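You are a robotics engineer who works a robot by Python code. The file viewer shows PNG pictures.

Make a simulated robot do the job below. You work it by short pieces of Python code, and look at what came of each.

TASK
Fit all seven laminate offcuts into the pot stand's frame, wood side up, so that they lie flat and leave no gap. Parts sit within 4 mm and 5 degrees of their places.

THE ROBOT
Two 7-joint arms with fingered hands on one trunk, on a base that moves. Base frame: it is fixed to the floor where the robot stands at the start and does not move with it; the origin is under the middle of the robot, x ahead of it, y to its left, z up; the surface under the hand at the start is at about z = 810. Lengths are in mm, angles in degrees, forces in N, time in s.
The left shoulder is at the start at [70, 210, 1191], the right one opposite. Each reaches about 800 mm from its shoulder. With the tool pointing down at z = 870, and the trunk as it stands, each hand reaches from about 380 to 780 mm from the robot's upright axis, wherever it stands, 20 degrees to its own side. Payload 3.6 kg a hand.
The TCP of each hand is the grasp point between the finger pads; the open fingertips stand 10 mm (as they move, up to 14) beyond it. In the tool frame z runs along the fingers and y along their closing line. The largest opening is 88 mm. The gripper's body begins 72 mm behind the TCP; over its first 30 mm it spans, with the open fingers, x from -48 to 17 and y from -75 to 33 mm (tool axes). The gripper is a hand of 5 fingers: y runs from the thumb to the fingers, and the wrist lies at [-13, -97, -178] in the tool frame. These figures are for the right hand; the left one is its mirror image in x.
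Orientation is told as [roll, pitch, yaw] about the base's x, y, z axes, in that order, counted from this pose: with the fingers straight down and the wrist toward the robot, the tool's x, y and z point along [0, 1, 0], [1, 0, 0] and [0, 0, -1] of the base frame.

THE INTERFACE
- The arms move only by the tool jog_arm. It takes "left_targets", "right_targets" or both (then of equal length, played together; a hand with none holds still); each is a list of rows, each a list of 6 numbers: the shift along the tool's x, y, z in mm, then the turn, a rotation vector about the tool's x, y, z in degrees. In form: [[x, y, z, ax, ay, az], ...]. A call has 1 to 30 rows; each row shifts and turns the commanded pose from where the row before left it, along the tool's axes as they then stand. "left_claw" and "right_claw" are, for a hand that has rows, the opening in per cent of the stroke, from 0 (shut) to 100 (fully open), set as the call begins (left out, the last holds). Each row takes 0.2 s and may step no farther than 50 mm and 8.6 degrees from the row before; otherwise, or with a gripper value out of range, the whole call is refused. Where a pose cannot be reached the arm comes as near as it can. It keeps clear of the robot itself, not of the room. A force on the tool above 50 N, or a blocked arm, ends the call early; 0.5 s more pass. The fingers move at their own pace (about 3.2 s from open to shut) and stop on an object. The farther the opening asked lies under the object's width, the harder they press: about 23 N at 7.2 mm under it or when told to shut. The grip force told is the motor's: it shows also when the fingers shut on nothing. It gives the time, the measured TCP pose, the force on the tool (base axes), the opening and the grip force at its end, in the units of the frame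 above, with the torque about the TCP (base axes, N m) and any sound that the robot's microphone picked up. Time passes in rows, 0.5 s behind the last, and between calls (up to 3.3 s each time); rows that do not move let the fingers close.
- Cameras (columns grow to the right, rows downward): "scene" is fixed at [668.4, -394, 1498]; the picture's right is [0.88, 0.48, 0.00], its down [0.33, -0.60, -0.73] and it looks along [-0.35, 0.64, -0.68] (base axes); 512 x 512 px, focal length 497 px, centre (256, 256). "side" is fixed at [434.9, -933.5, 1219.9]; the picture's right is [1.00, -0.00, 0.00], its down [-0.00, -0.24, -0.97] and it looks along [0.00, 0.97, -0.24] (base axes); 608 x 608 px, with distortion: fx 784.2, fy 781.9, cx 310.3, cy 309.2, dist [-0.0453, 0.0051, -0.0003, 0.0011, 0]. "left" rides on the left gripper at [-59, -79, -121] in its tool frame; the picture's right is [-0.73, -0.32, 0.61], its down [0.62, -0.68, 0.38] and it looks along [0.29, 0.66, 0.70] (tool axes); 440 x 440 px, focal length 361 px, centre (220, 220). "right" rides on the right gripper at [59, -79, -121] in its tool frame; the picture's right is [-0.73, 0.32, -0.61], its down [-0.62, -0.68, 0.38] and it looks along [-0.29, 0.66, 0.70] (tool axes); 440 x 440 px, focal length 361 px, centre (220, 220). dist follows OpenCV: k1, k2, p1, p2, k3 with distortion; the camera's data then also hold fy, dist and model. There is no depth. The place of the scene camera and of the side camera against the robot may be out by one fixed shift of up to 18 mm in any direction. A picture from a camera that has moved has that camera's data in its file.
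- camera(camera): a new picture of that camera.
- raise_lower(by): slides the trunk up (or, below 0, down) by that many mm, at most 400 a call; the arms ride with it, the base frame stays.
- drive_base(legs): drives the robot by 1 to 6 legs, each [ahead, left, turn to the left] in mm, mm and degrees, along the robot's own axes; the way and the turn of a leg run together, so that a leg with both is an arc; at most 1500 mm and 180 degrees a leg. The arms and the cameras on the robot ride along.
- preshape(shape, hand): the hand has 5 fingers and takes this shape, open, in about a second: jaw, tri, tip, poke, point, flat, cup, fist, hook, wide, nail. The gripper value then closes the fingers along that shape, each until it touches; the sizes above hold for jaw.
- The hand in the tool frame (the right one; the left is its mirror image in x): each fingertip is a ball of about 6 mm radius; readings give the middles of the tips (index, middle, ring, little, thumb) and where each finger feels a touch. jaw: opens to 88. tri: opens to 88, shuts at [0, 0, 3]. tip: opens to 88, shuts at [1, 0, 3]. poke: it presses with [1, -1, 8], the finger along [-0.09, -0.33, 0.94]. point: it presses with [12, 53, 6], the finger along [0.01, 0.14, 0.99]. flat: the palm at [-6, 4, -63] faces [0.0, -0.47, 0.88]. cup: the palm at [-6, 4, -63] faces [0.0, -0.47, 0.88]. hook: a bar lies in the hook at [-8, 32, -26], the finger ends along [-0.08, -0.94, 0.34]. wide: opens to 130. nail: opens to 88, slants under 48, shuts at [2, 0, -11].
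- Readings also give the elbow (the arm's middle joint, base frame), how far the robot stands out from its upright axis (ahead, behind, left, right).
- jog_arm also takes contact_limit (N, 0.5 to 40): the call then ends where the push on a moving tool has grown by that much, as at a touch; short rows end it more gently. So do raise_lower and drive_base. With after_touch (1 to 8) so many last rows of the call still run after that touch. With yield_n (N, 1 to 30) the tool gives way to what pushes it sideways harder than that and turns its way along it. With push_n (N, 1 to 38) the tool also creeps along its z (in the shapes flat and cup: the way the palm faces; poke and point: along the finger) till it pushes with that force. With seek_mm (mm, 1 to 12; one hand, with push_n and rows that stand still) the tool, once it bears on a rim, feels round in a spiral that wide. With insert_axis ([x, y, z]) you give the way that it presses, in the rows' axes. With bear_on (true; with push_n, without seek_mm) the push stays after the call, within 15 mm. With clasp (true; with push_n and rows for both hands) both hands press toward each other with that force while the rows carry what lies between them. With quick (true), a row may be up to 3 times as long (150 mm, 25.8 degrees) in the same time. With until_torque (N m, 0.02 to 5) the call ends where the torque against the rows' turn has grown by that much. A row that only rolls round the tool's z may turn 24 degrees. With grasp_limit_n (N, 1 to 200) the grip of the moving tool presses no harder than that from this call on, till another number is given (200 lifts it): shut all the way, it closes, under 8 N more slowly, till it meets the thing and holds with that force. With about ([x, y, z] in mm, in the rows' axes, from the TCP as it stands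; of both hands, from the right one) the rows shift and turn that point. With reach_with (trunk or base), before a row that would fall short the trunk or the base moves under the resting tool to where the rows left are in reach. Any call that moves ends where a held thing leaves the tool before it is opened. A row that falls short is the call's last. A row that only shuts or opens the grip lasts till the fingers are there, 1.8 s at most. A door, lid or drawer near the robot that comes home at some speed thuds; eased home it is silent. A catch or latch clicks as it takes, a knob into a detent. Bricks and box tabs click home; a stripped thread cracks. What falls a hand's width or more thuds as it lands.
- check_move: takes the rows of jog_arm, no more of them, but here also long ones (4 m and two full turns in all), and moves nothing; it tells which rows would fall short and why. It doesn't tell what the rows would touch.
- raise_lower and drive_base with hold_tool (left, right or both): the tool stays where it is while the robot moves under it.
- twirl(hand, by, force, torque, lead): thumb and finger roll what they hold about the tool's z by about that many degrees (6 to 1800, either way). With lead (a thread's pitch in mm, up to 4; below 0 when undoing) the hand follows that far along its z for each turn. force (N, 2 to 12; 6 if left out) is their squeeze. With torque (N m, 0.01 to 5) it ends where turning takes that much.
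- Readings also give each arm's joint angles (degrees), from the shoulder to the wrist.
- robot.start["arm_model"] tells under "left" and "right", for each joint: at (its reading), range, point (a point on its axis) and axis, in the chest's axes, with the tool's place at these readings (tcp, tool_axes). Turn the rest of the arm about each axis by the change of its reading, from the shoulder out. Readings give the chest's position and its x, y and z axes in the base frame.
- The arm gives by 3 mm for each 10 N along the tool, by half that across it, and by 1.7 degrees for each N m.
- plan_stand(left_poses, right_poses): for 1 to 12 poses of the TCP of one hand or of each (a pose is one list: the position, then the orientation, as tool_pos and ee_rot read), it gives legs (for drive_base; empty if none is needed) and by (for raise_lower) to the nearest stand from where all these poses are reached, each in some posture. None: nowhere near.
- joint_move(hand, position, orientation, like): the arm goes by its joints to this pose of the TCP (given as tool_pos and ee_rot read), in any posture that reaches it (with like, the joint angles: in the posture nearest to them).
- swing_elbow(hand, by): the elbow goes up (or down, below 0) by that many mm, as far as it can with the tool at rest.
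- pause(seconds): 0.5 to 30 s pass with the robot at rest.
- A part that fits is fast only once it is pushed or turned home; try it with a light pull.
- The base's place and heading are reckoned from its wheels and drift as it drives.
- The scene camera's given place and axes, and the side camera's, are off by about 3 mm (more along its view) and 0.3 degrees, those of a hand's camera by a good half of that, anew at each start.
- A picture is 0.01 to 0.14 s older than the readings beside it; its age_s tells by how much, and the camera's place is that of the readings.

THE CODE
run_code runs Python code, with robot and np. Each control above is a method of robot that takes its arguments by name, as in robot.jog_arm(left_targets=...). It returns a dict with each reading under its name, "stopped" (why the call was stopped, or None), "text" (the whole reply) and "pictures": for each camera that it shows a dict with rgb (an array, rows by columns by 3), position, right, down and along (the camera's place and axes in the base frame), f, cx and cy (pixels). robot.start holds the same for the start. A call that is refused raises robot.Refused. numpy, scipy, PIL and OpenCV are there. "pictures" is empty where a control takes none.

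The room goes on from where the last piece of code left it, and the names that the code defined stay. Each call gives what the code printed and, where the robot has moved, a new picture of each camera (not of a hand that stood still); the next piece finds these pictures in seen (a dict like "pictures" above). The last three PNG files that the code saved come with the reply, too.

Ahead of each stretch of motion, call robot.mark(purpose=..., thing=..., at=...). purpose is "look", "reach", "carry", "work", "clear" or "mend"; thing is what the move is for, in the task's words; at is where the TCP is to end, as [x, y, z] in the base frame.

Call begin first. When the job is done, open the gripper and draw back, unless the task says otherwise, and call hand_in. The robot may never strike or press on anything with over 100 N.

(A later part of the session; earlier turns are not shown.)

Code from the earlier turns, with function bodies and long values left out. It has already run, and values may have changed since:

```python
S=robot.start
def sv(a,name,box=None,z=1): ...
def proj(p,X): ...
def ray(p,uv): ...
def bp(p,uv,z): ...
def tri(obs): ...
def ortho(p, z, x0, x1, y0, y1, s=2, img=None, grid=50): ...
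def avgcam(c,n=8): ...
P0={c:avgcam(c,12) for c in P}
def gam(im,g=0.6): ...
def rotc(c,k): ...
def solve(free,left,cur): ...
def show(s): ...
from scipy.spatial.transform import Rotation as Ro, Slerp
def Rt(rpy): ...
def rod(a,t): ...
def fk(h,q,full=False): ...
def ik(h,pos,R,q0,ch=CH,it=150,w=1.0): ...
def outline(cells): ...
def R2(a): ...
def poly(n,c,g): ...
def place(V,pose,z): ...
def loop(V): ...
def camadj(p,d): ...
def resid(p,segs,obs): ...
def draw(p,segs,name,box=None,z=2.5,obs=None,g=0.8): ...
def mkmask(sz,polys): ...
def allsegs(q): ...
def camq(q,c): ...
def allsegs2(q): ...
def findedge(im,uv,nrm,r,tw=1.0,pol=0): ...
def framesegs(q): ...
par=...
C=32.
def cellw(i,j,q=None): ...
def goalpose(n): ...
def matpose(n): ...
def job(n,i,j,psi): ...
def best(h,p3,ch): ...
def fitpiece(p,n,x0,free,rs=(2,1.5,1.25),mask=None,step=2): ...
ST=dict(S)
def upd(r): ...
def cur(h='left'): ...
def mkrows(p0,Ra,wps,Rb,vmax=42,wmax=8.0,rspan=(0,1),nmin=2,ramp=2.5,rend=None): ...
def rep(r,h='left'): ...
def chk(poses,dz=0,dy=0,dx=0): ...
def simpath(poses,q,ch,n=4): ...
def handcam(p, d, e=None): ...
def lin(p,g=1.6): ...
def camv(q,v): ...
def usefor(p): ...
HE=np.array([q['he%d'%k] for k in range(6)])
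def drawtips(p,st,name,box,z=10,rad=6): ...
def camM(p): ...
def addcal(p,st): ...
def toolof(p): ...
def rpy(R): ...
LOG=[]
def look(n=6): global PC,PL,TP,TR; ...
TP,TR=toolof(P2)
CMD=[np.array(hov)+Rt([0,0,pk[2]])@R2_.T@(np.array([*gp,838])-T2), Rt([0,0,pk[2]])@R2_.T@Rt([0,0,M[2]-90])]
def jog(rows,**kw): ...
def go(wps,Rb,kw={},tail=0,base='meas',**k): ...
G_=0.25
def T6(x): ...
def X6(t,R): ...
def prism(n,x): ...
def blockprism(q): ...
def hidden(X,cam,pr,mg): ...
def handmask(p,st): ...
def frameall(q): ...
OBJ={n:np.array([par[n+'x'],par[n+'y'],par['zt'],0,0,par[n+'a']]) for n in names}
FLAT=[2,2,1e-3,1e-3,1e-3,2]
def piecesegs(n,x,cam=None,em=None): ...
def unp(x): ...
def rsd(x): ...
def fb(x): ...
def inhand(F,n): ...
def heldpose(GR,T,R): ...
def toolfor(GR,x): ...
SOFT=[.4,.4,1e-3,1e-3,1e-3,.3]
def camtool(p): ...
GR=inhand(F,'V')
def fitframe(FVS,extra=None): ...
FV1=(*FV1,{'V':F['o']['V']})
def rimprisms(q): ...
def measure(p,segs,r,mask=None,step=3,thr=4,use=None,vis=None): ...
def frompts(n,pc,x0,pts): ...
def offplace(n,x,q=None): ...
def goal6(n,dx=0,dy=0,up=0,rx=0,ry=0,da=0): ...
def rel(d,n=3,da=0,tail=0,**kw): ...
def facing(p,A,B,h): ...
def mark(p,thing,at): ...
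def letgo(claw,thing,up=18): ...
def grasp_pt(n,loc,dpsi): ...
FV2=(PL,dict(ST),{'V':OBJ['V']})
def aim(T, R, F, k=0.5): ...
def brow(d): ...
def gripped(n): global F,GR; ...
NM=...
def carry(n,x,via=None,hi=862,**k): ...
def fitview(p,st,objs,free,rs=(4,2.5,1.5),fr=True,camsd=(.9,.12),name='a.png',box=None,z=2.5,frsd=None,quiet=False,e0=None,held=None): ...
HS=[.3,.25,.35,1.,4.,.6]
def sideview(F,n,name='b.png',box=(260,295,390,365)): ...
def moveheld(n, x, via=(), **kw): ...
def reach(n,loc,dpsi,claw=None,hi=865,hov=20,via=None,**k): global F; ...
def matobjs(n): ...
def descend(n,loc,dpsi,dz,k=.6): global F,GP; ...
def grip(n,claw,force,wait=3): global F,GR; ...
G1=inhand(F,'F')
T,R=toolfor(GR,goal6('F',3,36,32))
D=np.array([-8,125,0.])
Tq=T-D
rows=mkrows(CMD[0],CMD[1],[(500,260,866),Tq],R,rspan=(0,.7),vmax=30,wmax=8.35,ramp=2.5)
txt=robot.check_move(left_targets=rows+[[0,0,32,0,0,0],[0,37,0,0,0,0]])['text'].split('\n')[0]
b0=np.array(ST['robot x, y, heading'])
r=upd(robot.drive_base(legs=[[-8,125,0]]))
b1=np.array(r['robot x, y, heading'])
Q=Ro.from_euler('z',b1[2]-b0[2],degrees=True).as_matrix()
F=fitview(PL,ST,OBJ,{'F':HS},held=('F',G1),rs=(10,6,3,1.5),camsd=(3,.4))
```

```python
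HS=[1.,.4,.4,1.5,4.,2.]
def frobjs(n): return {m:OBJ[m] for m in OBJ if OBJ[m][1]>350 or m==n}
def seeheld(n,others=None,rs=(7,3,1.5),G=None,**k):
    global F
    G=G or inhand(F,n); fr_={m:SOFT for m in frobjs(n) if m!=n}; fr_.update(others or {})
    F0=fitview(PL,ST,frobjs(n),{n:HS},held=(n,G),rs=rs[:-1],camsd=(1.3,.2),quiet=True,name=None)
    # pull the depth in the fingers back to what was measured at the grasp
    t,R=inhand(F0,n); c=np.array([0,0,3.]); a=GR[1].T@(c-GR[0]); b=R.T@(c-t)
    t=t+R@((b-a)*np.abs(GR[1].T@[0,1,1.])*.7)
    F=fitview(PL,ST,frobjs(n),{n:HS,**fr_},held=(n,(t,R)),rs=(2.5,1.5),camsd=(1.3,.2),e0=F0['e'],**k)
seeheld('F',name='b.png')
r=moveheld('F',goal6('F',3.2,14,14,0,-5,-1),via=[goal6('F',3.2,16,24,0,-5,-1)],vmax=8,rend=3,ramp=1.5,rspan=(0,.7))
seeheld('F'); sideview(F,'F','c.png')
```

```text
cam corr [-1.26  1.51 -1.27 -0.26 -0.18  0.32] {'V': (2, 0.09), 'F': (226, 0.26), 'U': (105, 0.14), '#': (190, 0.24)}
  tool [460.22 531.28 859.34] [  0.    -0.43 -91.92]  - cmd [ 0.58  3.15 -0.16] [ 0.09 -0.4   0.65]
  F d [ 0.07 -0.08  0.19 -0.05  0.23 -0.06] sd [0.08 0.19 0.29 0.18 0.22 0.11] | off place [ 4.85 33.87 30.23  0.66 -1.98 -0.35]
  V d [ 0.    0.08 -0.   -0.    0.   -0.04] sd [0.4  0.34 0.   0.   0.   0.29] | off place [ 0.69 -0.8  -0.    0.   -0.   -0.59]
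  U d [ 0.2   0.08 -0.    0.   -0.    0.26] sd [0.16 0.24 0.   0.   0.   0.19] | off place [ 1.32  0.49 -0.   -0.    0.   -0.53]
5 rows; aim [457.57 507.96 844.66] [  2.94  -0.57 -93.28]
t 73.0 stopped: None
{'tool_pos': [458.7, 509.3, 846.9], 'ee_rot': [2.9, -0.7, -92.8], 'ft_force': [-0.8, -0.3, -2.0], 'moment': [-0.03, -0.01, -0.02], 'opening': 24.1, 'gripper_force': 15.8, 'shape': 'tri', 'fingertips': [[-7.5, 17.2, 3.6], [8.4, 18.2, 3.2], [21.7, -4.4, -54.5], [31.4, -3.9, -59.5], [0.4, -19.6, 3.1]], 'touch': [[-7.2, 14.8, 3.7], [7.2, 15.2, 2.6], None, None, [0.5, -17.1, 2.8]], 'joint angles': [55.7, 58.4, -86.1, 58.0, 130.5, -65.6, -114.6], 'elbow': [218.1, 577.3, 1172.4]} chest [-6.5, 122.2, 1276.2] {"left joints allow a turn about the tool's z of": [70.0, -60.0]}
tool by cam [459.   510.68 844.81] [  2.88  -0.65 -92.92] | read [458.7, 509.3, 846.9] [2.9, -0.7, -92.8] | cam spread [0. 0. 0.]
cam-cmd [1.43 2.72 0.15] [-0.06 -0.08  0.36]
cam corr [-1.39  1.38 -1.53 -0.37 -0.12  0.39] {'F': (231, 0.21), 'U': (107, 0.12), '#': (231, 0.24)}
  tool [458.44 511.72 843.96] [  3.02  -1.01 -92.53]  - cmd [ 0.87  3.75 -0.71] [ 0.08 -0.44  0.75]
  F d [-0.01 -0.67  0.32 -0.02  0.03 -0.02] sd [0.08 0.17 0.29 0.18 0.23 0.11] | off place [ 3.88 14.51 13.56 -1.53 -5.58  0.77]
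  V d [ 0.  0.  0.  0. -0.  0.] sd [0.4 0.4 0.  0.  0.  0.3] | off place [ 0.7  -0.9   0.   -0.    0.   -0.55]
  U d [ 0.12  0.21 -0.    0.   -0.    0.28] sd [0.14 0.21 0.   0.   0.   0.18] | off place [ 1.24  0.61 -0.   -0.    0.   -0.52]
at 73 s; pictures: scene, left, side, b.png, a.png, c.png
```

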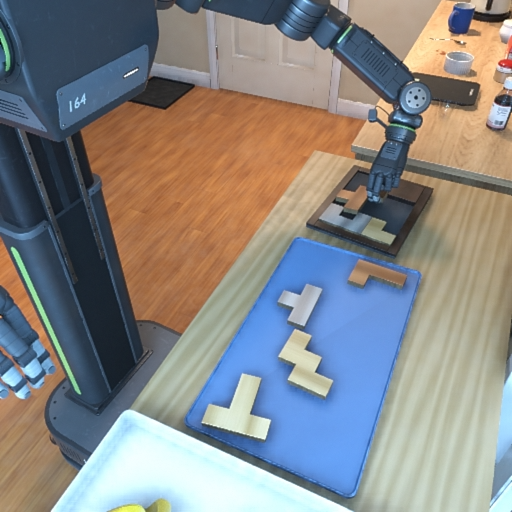

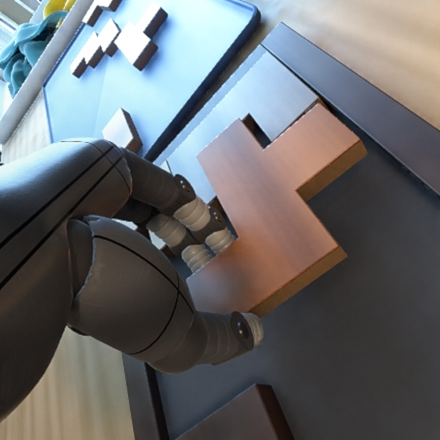

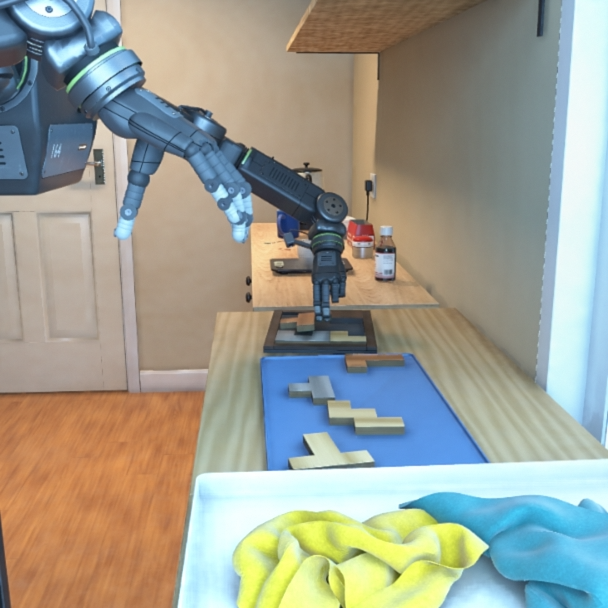

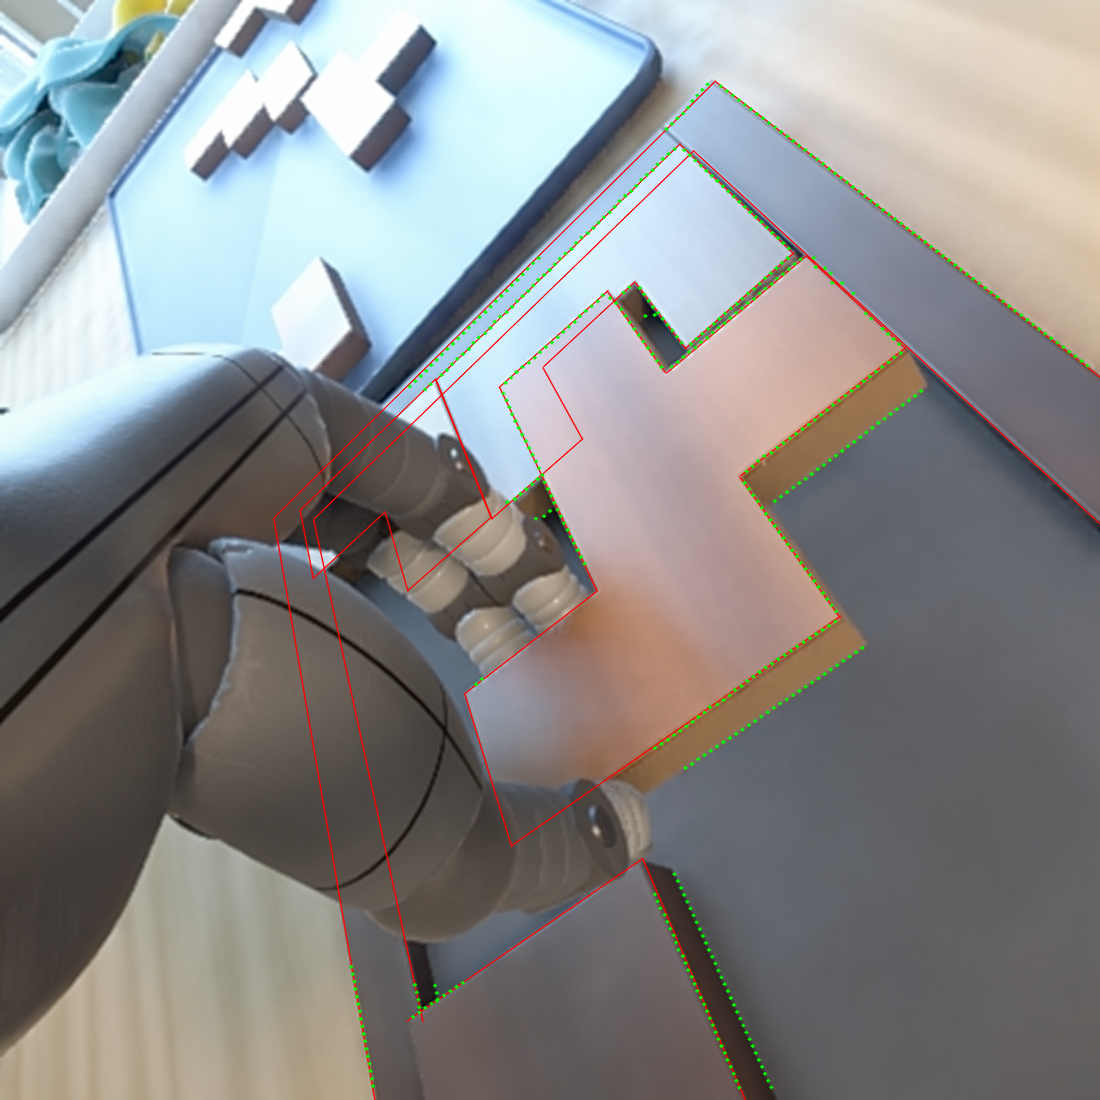

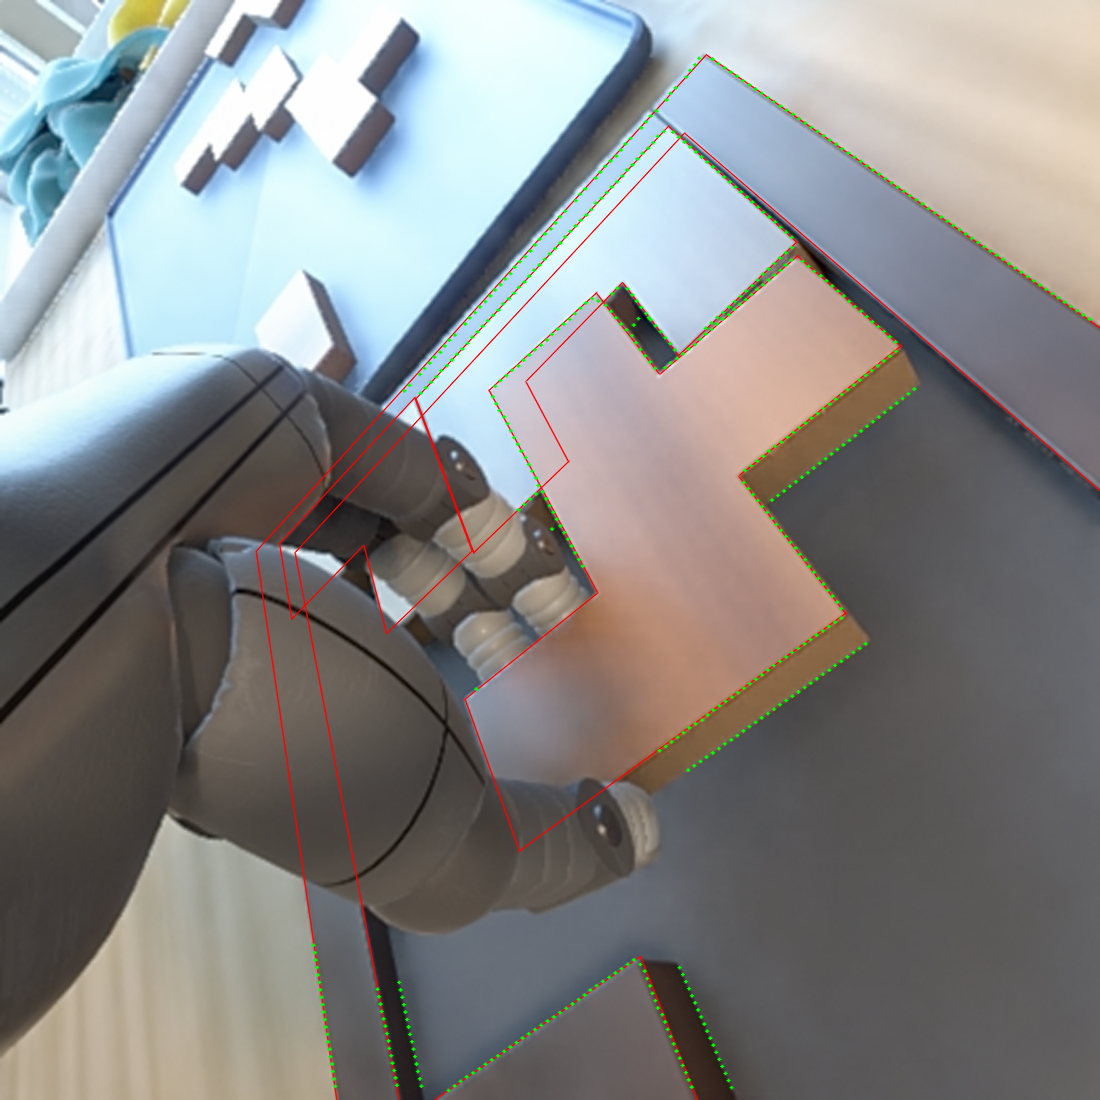

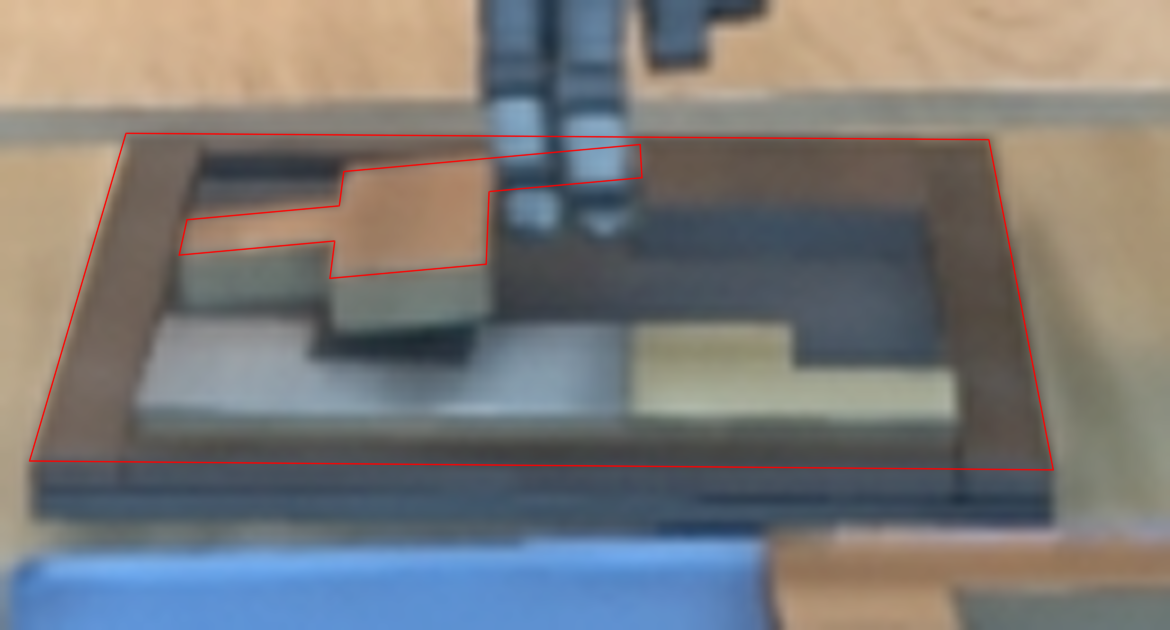

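```python
FV4=(PL,dict(ST),dict(F['o']))
pU,sU=[(p,s) for p,s in LOG if abs(s['t']-50.4)<.01][0]
FV3=(pU,sU,{'V':OBJ['V'],'U':goal6('U',.32,1.6,14.3,-.14,2.26,-.37)})
def framesegs(q,cam=None):
    c=q['c']; cx,cy=2*c,3*c; w,l=q['fw']/2,q['fl']/2; pose=(q['fx'],q['fy'],q['fa']); b=q['bw']
    rect=lambda w,l:[(cx-w,cy-l),(cx+w,cy-l),(cx+w,cy+l),(cx-w,cy+l)]
    I=place([(cx+w,cy+l-b),(cx+w,cy-l),(cx-w,cy-l),(cx-w,cy+l),(cx+w-b,cy+l)],pose,q['zr'])
    s=loop(I)[:4]+loop(place(rect(w+q['rw'],l+q['rw']),pose,q['zr']))
    B=place([(cx+w-b,cy+l),(cx+w-b,cy+l-b),(cx+w,cy+l-b)],pose,q['zb'])
    return s+[(B[0],B[1]),(B[1],B[2])]
par_old=dict(par)
qf=fitframe([(P0['left'],S),FV1,FV2,FV3,(camadj(PL,np.array([-1.2,1,-.5,0,0,.25])),FV4[1],FV4[2])])
```

```text
{'fx': 387.68, 'fy': 403.37, 'fa': -1.95, 'fw': 161.4, 'fl': 224.63, 'rw': 17.52, 'bw': 64.12, 'zr': 823.24, 'zb': 828.09, 'zf': 817.11}
[[-0.14  0.64  0.56  0.08 -0.05 -0.04]
 [ 0.08 -0.21  0.    0.04  0.04  0.03]
 [ 0.13 -0.63 -0.83  0.04  0.01 -0.  ]
 [ 0.28  0.3  -0.09  0.06  0.1  -0.02]
 [-0.16 -0.   -0.24 -0.24 -0.04  0.08]]
{0: (-0.05, 0.1), 1: (0.68, 0.1), 2: (-0.37, 0.4), 3: (-0.09, 0.0), 4: (0.5, 0.2), 5: (0.04, 0.0), 6: (-0.15, 0.1), 8: (-0.13, 0.0), 9: (-0.13, 0.1)}
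{0: (-0.01, 0.4), 1: (-0.1, 0.2), 2: (0.05, 0.1), 3: (-0.22, 0.2), 5: (-0.03, 0.1), 6: (-0.17, 0.1), 7: (0.04, 0.1), 8: (-0.04, 0.2), 9: (-0.15, 0.3), 12: (-0.04, 0.1), 13: (-0.21, 0.1), 19: (0.23, 0.2)}
{0: (0.02, 0.1), 1: (0.01, 0.1), 2: (0.09, 0.1), 3: (-0.06, 0.2), 6: (-0.06, 0.0), 7: (0.05, 0.1), 8: (-0.0, 0.2), 9: (0.08, 0.3), 12: (-0.02, 0.1), 13: (-0.19, 0.2), 19: (0.16, 0.1)}
{0: (0.04, 0.1), 1: (0.07, 0.2), 2: (-0.25, 0.0), 3: (-0.25, 0.2), 5: (-0.01, 0.1), 6: (-0.27, 0.1), 7: (-0.02, 0.1), 8: (-0.21, 0.2), 9: (-0.23, 0.1), 12: (-0.3, 0.0), 13: (-0.08, 0.1), 19: (0.28, 0.1)}
{0: (0.04, 0.2), 4: (0.32, 0.5), 5: (0.05, 0.1), 7: (-0.09, 0.1), 8: (0.13, 0.3), 9: (-0.02, 0.1), 10: (-0.03, 0.1), 18: (-0.02, 0.1)}
at 73 s; pictures: a.png
```

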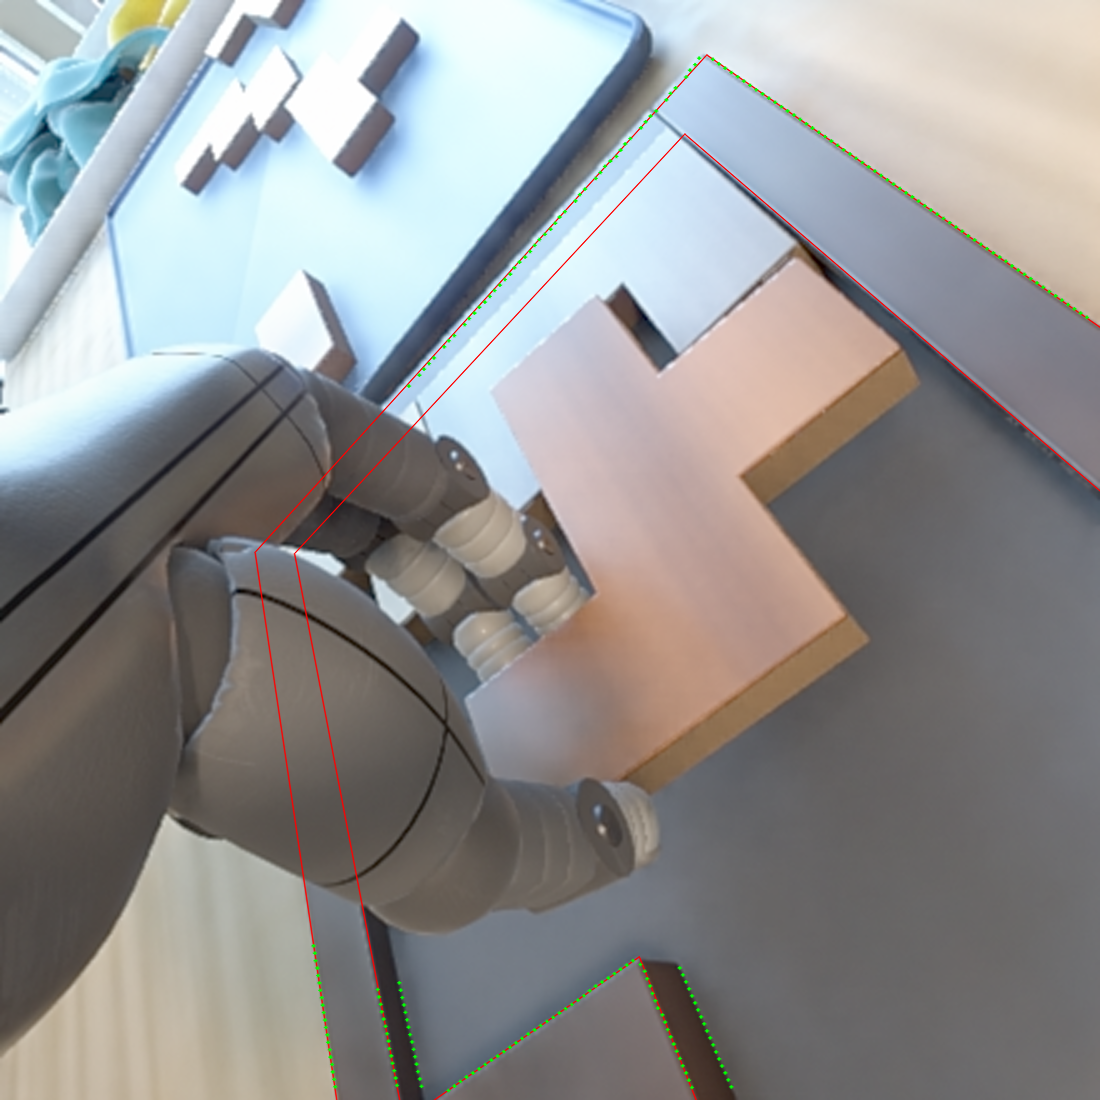

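```python
offs={n:offplace(n,OBJ[n]) for n in 'VU'}
par.update(fx=387.7,fy=403.45,fw=161.3,fl=225.0,bw=64.15,rw=17.5,zr=823.2,zb=828.1,zf=817.1,zp=829.1)
for n in 'VU': OBJ[n]=goal6(n,*offs[n])
ODO=dict(c=np.array([400,590,0.]),t=np.array([-1.3,1.0,-.5]),a=.28)
def odo(p):
    Q=Ro.from_euler('z',ODO['a'],degrees=True).as_matrix(); q=camadj(p,np.array([0,0,0,0,0,ODO['a']]))
    q['position']=Q@(p['position']-ODO['c'])+ODO['c']+ODO['t']; return q
def look(n=6):
    global PL,PC,TP,TR
    ps=[robot.camera(camera='left')['pictures']['left'] for i in range(n)]
    PL=odo(ps[-1]); PL['rgb']=np.mean([np.asarray(q['rgb'],float) for q in ps],0)
    PC=handcam(PL,HE); TP,TR=toolof(PL); LOG.append((PL,dict(ST)))
def rep(r,h='left'):
    print('t',r.get('t'),'stopped:',r['stopped'],{k:r[h+'_'+k] for k in('ft_force','mean force','moment','opening','gripper_force','touch','joint angles') if h+'_'+k in r},{k:v for k,v in r.items() if k not in S and not k.startswith(('left','right','stopped'))})
CMD[0]=CMD[0]+[.5,3.2,0]; CMD[1]=Ro.from_euler('z',.6,degrees=True).as_matrix()@CMD[1]
look(); seeheld('F',name=None)
r=moveheld('F',goal6('F',1.9,12,11.2,0,-5.5,-.2),vmax=1.5,rend=2,ramp=1,tail=2,grasp_limit_n=10)
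seeheld('F'); sideview(F,'F','c.png')
```

```text
cam corr [-0.04  0.31 -0.51 -0.32 -0.06  0.06] {'F': (231, 0.21), 'U': (107, 0.11), '#': (230, 0.12)}
  tool [458.25 511.7  844.33] [  2.95  -0.96 -92.58]  - cmd [ 0.18  0.54 -0.33] [ 0.01 -0.39  0.11]
  F d [ 0.01 -0.65  0.32 -0.04  0.07  0.01] sd [0.08 0.17 0.29 0.18 0.23 0.11] | off place [ 3.93 14.6  13.76 -1.47 -5.52  0.72]
  V d [-0.  0. -0. -0. -0.  0.] sd [0.4 0.4 0.  0.  0.  0.3] | off place [ 0.7  -0.9   0.    0.    0.   -0.55]
  U d [ 0.11  0.14 -0.    0.   -0.    0.29] sd [0.13 0.21 0.   0.   0.   0.18] | off place [ 1.24  0.54 -0.   -0.    0.   -0.5 ]
6 rows; aim [456.31 508.12 842.73] [  2.84   0.94 -93.54]
t 74.2 stopped: None {'ft_force': [-0.6, 0.4, -0.9], 'mean force': [-0.28, -0.57, -0.63], 'moment': [0.0, -0.04, 0.0], 'opening': 26.8, 'gripper_force': 9.2, 'touch': [[-8.5, 14.8, 2.9], [7.5, 13.8, 3.6], None, None, [0.3, -17.5, 2.6]], 'joint angles': [56.1, 58.9, -86.7, 60.6, 128.4, -64.3, -112.9]} {}
cam-cmd [-0.95 -0.27  1.47] [-0.14 -0.2   0.17]
cam corr [ 0.39  0.65 -1.04 -0.22 -0.04 -0.06] {'F': (251, 0.29), 'U': (90, 0.1), '#': (220, 0.13)}
  tool [455.75 507.98 843.52] [  2.76   0.52 -93.43]  - cmd [-0.56 -0.13  0.79] [-0.08 -0.42  0.11]
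  F d [ 0.05 -0.73  0.32 -0.07  0.14  0.  ] sd [0.08 0.18 0.3  0.18 0.24 0.11] | off place [ 0.76 11.82 12.56 -0.13 -5.15 -0.9 ]
  V d [-0.  0. -0.  0.  0. -0.] sd [0.4 0.4 0.  0.  0.  0.3] | off place [ 0.7  -0.9   0.   -0.   -0.   -0.55]
  U d [ 0.11  0.17 -0.    0.   -0.    0.3 ] sd [0.15 0.21 0.   0.   0.   0.19] | off place [ 1.24  0.56  0.   -0.    0.   -0.49]
at 74 s; pictures: scene, left, side, a.png, c.png
```

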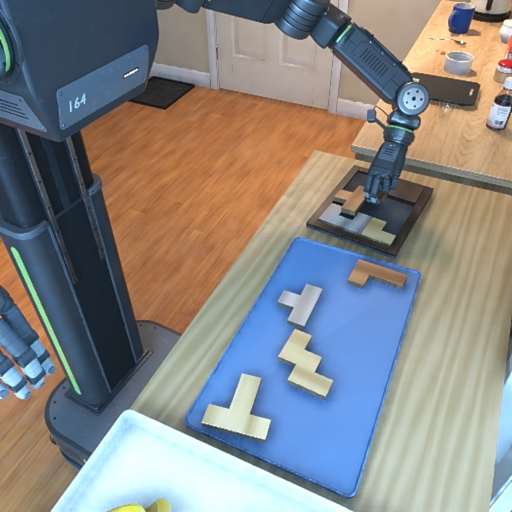

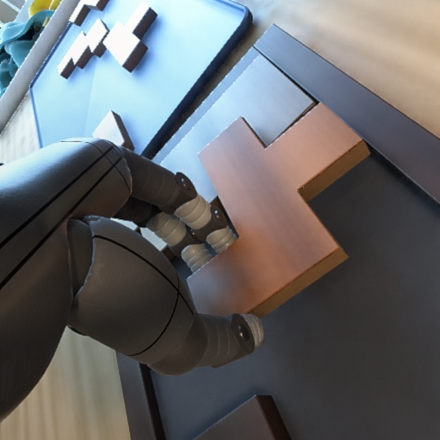

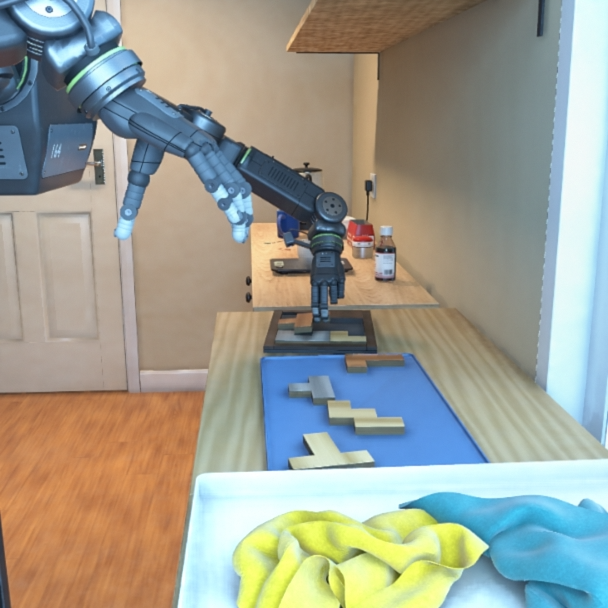

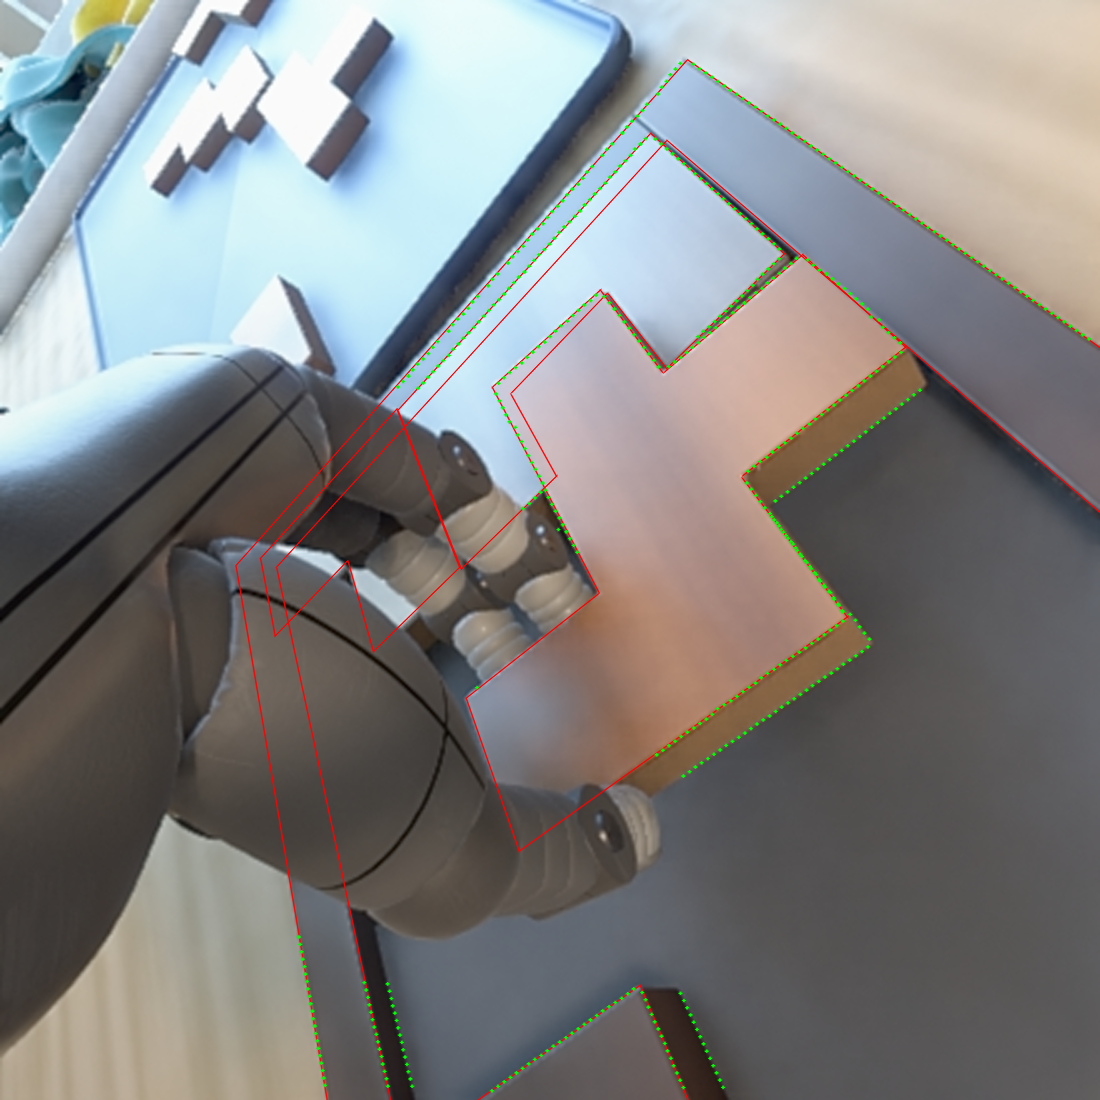

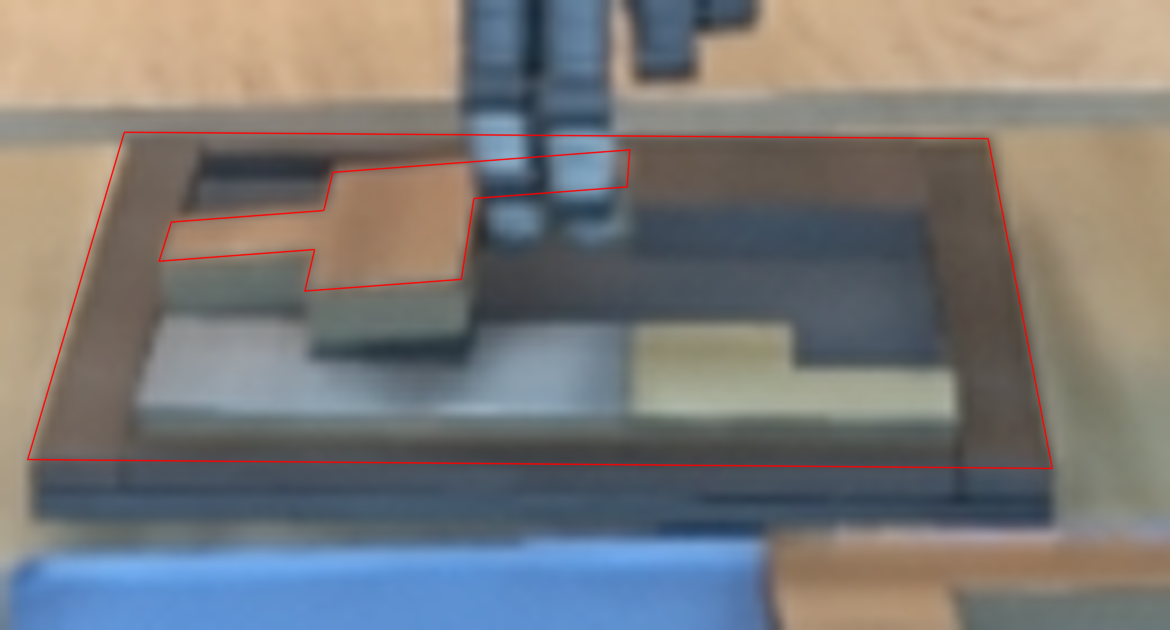

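```python
sv(gam(PL['rgb'],.8),'a.png',(185,90,335,215),8)
def corners(n,x,q=None):
    t,R=T6(x); V=poly(n,C,G_); X=np.c_[V,np.full(len(V),-12.)]@R.T+t
    t0,Rg=T6(goal6(n)); X0=np.c_[V,np.full(len(V),-12.)]@Rg.T+t0
    for a,b in zip(X,X0): print('   corner',np.round(R2(-par['fa'])@(b[:2]-[par['fx'],par['fy']])/32,1),'bottom off',np.r_[R2(-par['fa'])@(a-b)[:2],(a-b)[2]].round(2))
corners('F',F['o']['F']); corners('U',F['o']['U'])
```

```text
corner [0.5 3.5] bottom off [ 2.55 12.07 11.26]
   corner [0.5 2.5] bottom off [ 2.05 12.07 11.21]
   corner [-0.5  2.5] bottom off [ 2.18 12.58  8.34]
   corner [-0.5  1.5] bottom off [ 1.69 12.58  8.29]
   corner [0.5 1.5] bottom off [ 1.56 12.08 11.16]
   corner [0.5 0.5] bottom off [ 1.06 12.08 11.11]
   corner [1.5 0.5] bottom off [ 0.92 11.59 13.94]
   corner [1.5 2.5] bottom off [ 1.93 11.58 14.04]
   corner [2.5 2.5] bottom off [ 1.79 11.07 16.92]
   corner [2.5 3.5] bottom off [ 2.29 11.07 16.97]
   corner [2.5 1.5] bottom off [ 1.54  0.15 -0.  ]
   corner [1.5 1.5] bottom off [ 1.54  0.42 -0.  ]
   corner [1.5 0.5] bottom off [ 1.26  0.42 -0.  ]
   corner [0.5 0.5] bottom off [1.27 0.69 0.  ]
   corner [0.5 1.5] bottom off [ 1.54  0.69 -0.  ]
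   corner [-0.5  1.5] bottom off [ 1.54  0.96 -0.  ]
   corner [-0.5 -0.5] bottom off [1.   0.97 0.  ]
   corner [ 2.5 -0.5] bottom off [0.99 0.15 0.  ]
at 74 s; pictures: a.png
```

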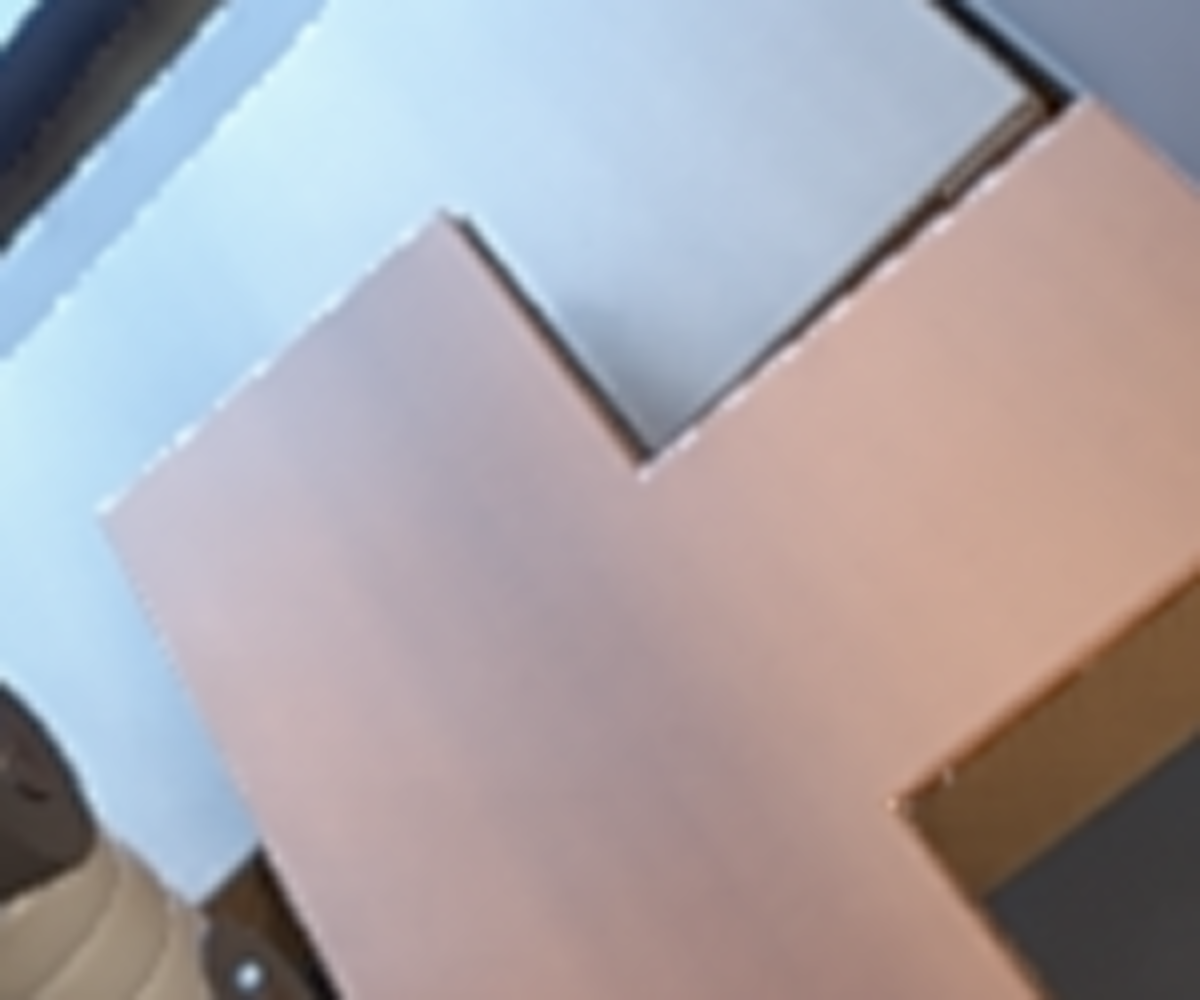

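```python
OBJ['U']=F['o']['U']
r=moveheld('F',goal6('F',1.0,11,8,0,-4,-.8),via=[goal6('F',1.3,11.5,10.8,0,-5,-.8)],vmax=1.5,rend=1,ramp=1,rspan=(.4,1),tail=2)
seeheld('F',others={'U':FLAT}); corners('F',F['o']['F']); sideview(F,'F','c.png')
```

```text
6 rows; aim [456.51 507.34 837.57] [  1.68   1.   -93.44]
t 75.7 stopped: None {'ft_force': [-0.2, 0.7, 0.3], 'mean force': [0.47, -0.13, -0.84], 'moment': [0.03, -0.03, -0.01], 'opening': 26.7, 'gripper_force': 10.1, 'touch': [[-7.1, 15.5, 3.4], [6.5, 14.6, 2.7], None, None, [0.0, -15.9, 2.2]], 'joint angles': [55.7, 57.6, -86.7, 58.6, 128.2, -65.0, -113.0]} {}
cam-cmd [-2.2  -0.01 -1.13] [0.12 0.01 0.06]
cam corr [ 1.11  0.93  0.29 -0.29  0.05 -0.03] {'F': (231, 0.15), 'U': (115, 0.1), '#': (225, 0.14)}
  tool [455.28 507.61 837.1 ] [  1.77   0.71 -93.41]  - cmd [-1.23  0.27 -0.47] [ 0.09 -0.29  0.03]
  F d [ 0.01 -0.42  0.29 -0.01  0.03 -0.01] sd [0.08 0.17 0.27 0.16 0.2  0.11] | off place [ 0.46 10.45  5.84  0.5  -5.24 -0.05]
  V d [-0. -0. -0.  0. -0.  0.] sd [0.4 0.4 0.  0.  0.  0.3] | off place [ 0.7  -0.9   0.   -0.    0.   -0.55]
  U d [ 0.03  0.1  -0.   -0.    0.    0.16] sd [0.16 0.24 0.   0.   0.   0.25] | off place [ 1.32  0.56 -0.   -0.    0.   -0.33]
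   corner [0.5 3.5] bottom off [ 1.63 10.61  4.94]
   corner [0.5 2.5] bottom off [ 1.62 10.62  4.56]
   corner [-0.5  2.5] bottom off [ 1.75 10.66  1.65]
   corner [-0.5  1.5] bottom off [ 1.74 10.66  1.28]
   corner [0.5 1.5] bottom off [ 1.61 10.62  4.19]
   corner [0.5 0.5] bottom off [ 1.6  10.62  3.82]
   corner [1.5 0.5] bottom off [ 1.47 10.58  6.68]
   corner [1.5 2.5] bottom off [ 1.49 10.57  7.44]
   corner [2.5 2.5] bottom off [ 1.36 10.53 10.35]
   corner [2.5 3.5] bottom off [ 1.37 10.52 10.72]
at 76 s; pictures: scene, left, side, a.png, c.png
```

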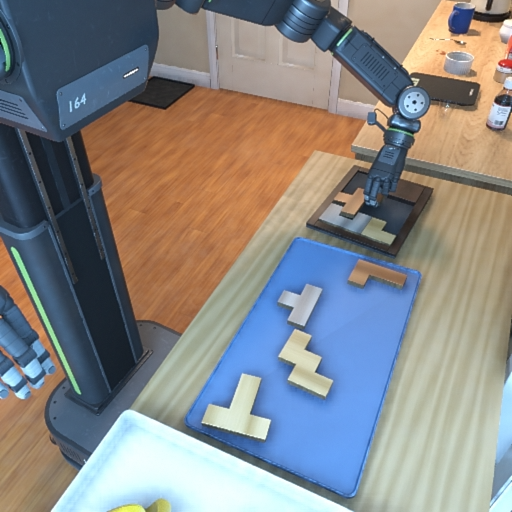

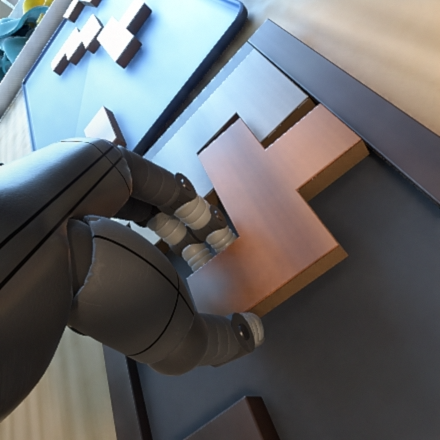

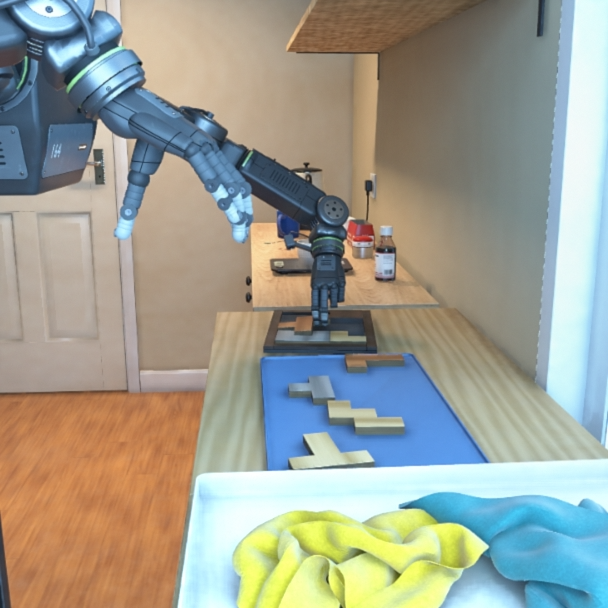

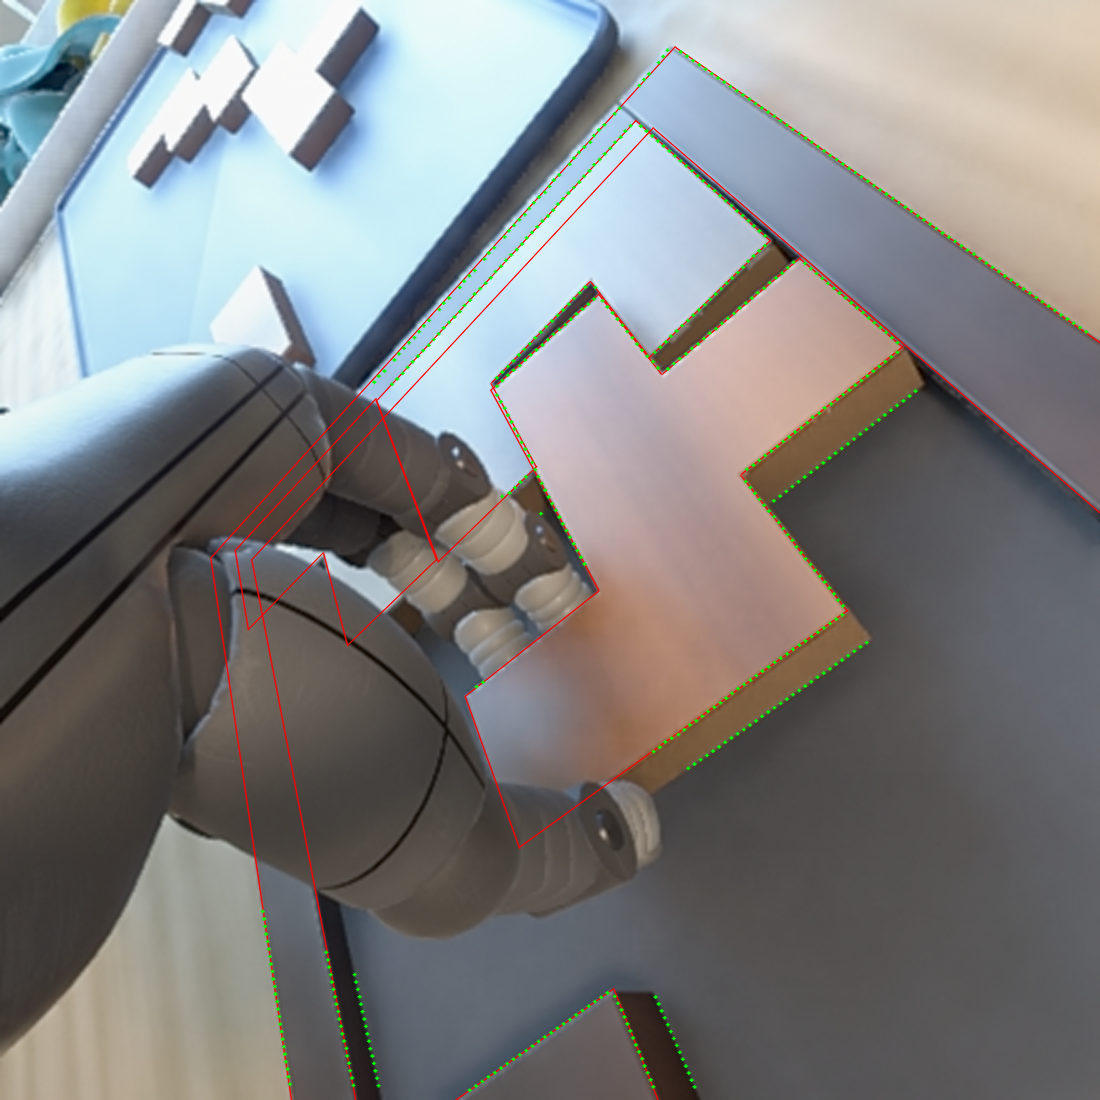

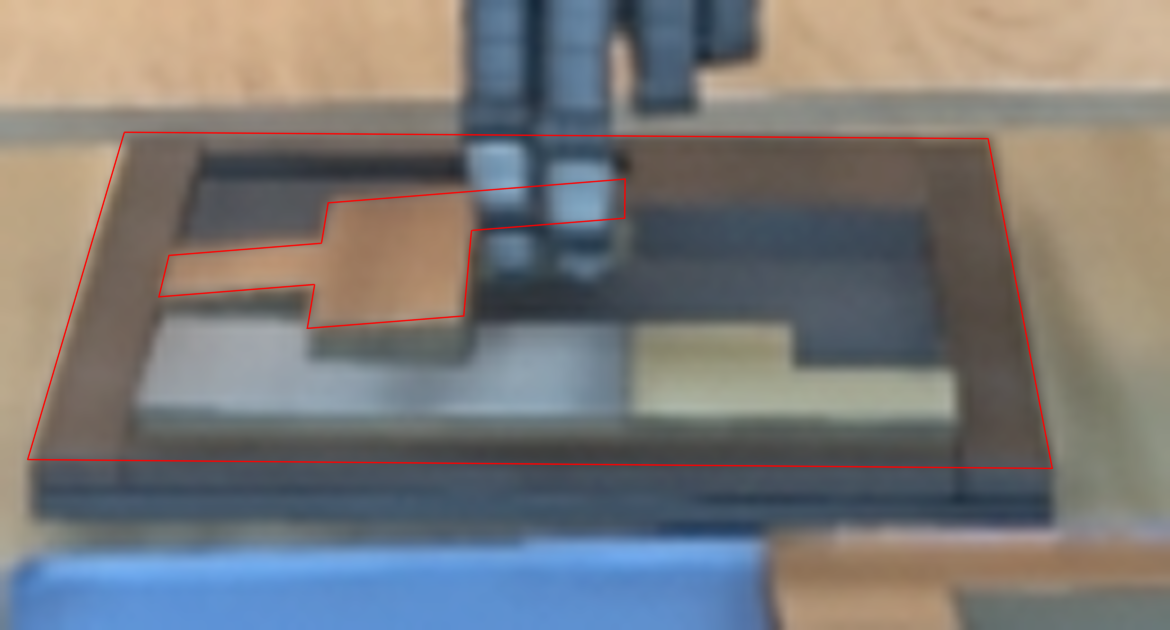

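```python
OBJ['U']=F['o']['U']
r=moveheld('F',goal6('F',-1.3,3.0,.4,0,-1,0),via=[goal6('F',1.0,9,1.5,0,-1.5,0)],vmax=1.8,wmax=1.5,rend=2,ramp=1,rspan=(0,.55),tail=2)
seeheld('F',others={'U':FLAT})
```

```text
10 rows; aim [454.54 499.98 829.52] [ -2.52   0.25 -93.42]
t 77.8 stopped: None {'ft_force': [1.3, 0.2, -0.4], 'mean force': [0.76, 0.35, -0.52], 'moment': [0.02, -0.01, 0.05], 'opening': 26.2, 'gripper_force': 9.9, 'touch': [[-6.6, 15.1, 2.7], [7.1, 14.7, 3.1], None, None, [-0.7, -17.6, 1.6]], 'joint angles': [56.0, 53.8, -87.2, 53.5, 128.0, -69.1, -111.3]} {}
cam-cmd [-1.26  0.22  0.9 ] [0.01 0.13 0.12]
cam corr [ 1.23  0.35 -0.7  -0.23  0.1  -0.06] {'F': (189, 0.2), 'U': (116, 0.16), '#': (241, 0.16)}
  tool [454.2  499.99 829.96] [ -2.6    0.14 -93.36]  - cmd [-0.34  0.01  0.44] [-0.08 -0.11  0.06]
  F d [ 0.15 -0.56  0.4   0.29 -0.27  0.16] sd [0.23 0.18 0.27 0.18 0.38 0.31] | off place [ 0.    3.62  2.05 -0.1   0.61 -1.23]
  V d [-0. -0.  0. -0. -0.  0.] sd [0.4 0.4 0.  0.  0.  0.3] | off place [ 0.7  -0.9   0.    0.    0.   -0.55]
  U d [-1.44  0.33 -0.    0.    0.    1.1 ] sd [0.15 0.22 0.   0.   0.   0.24] | off place [ 0.24  0.23 -0.   -0.   -0.    0.77]
at 78 s; pictures: scene, left, side, a.png
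```

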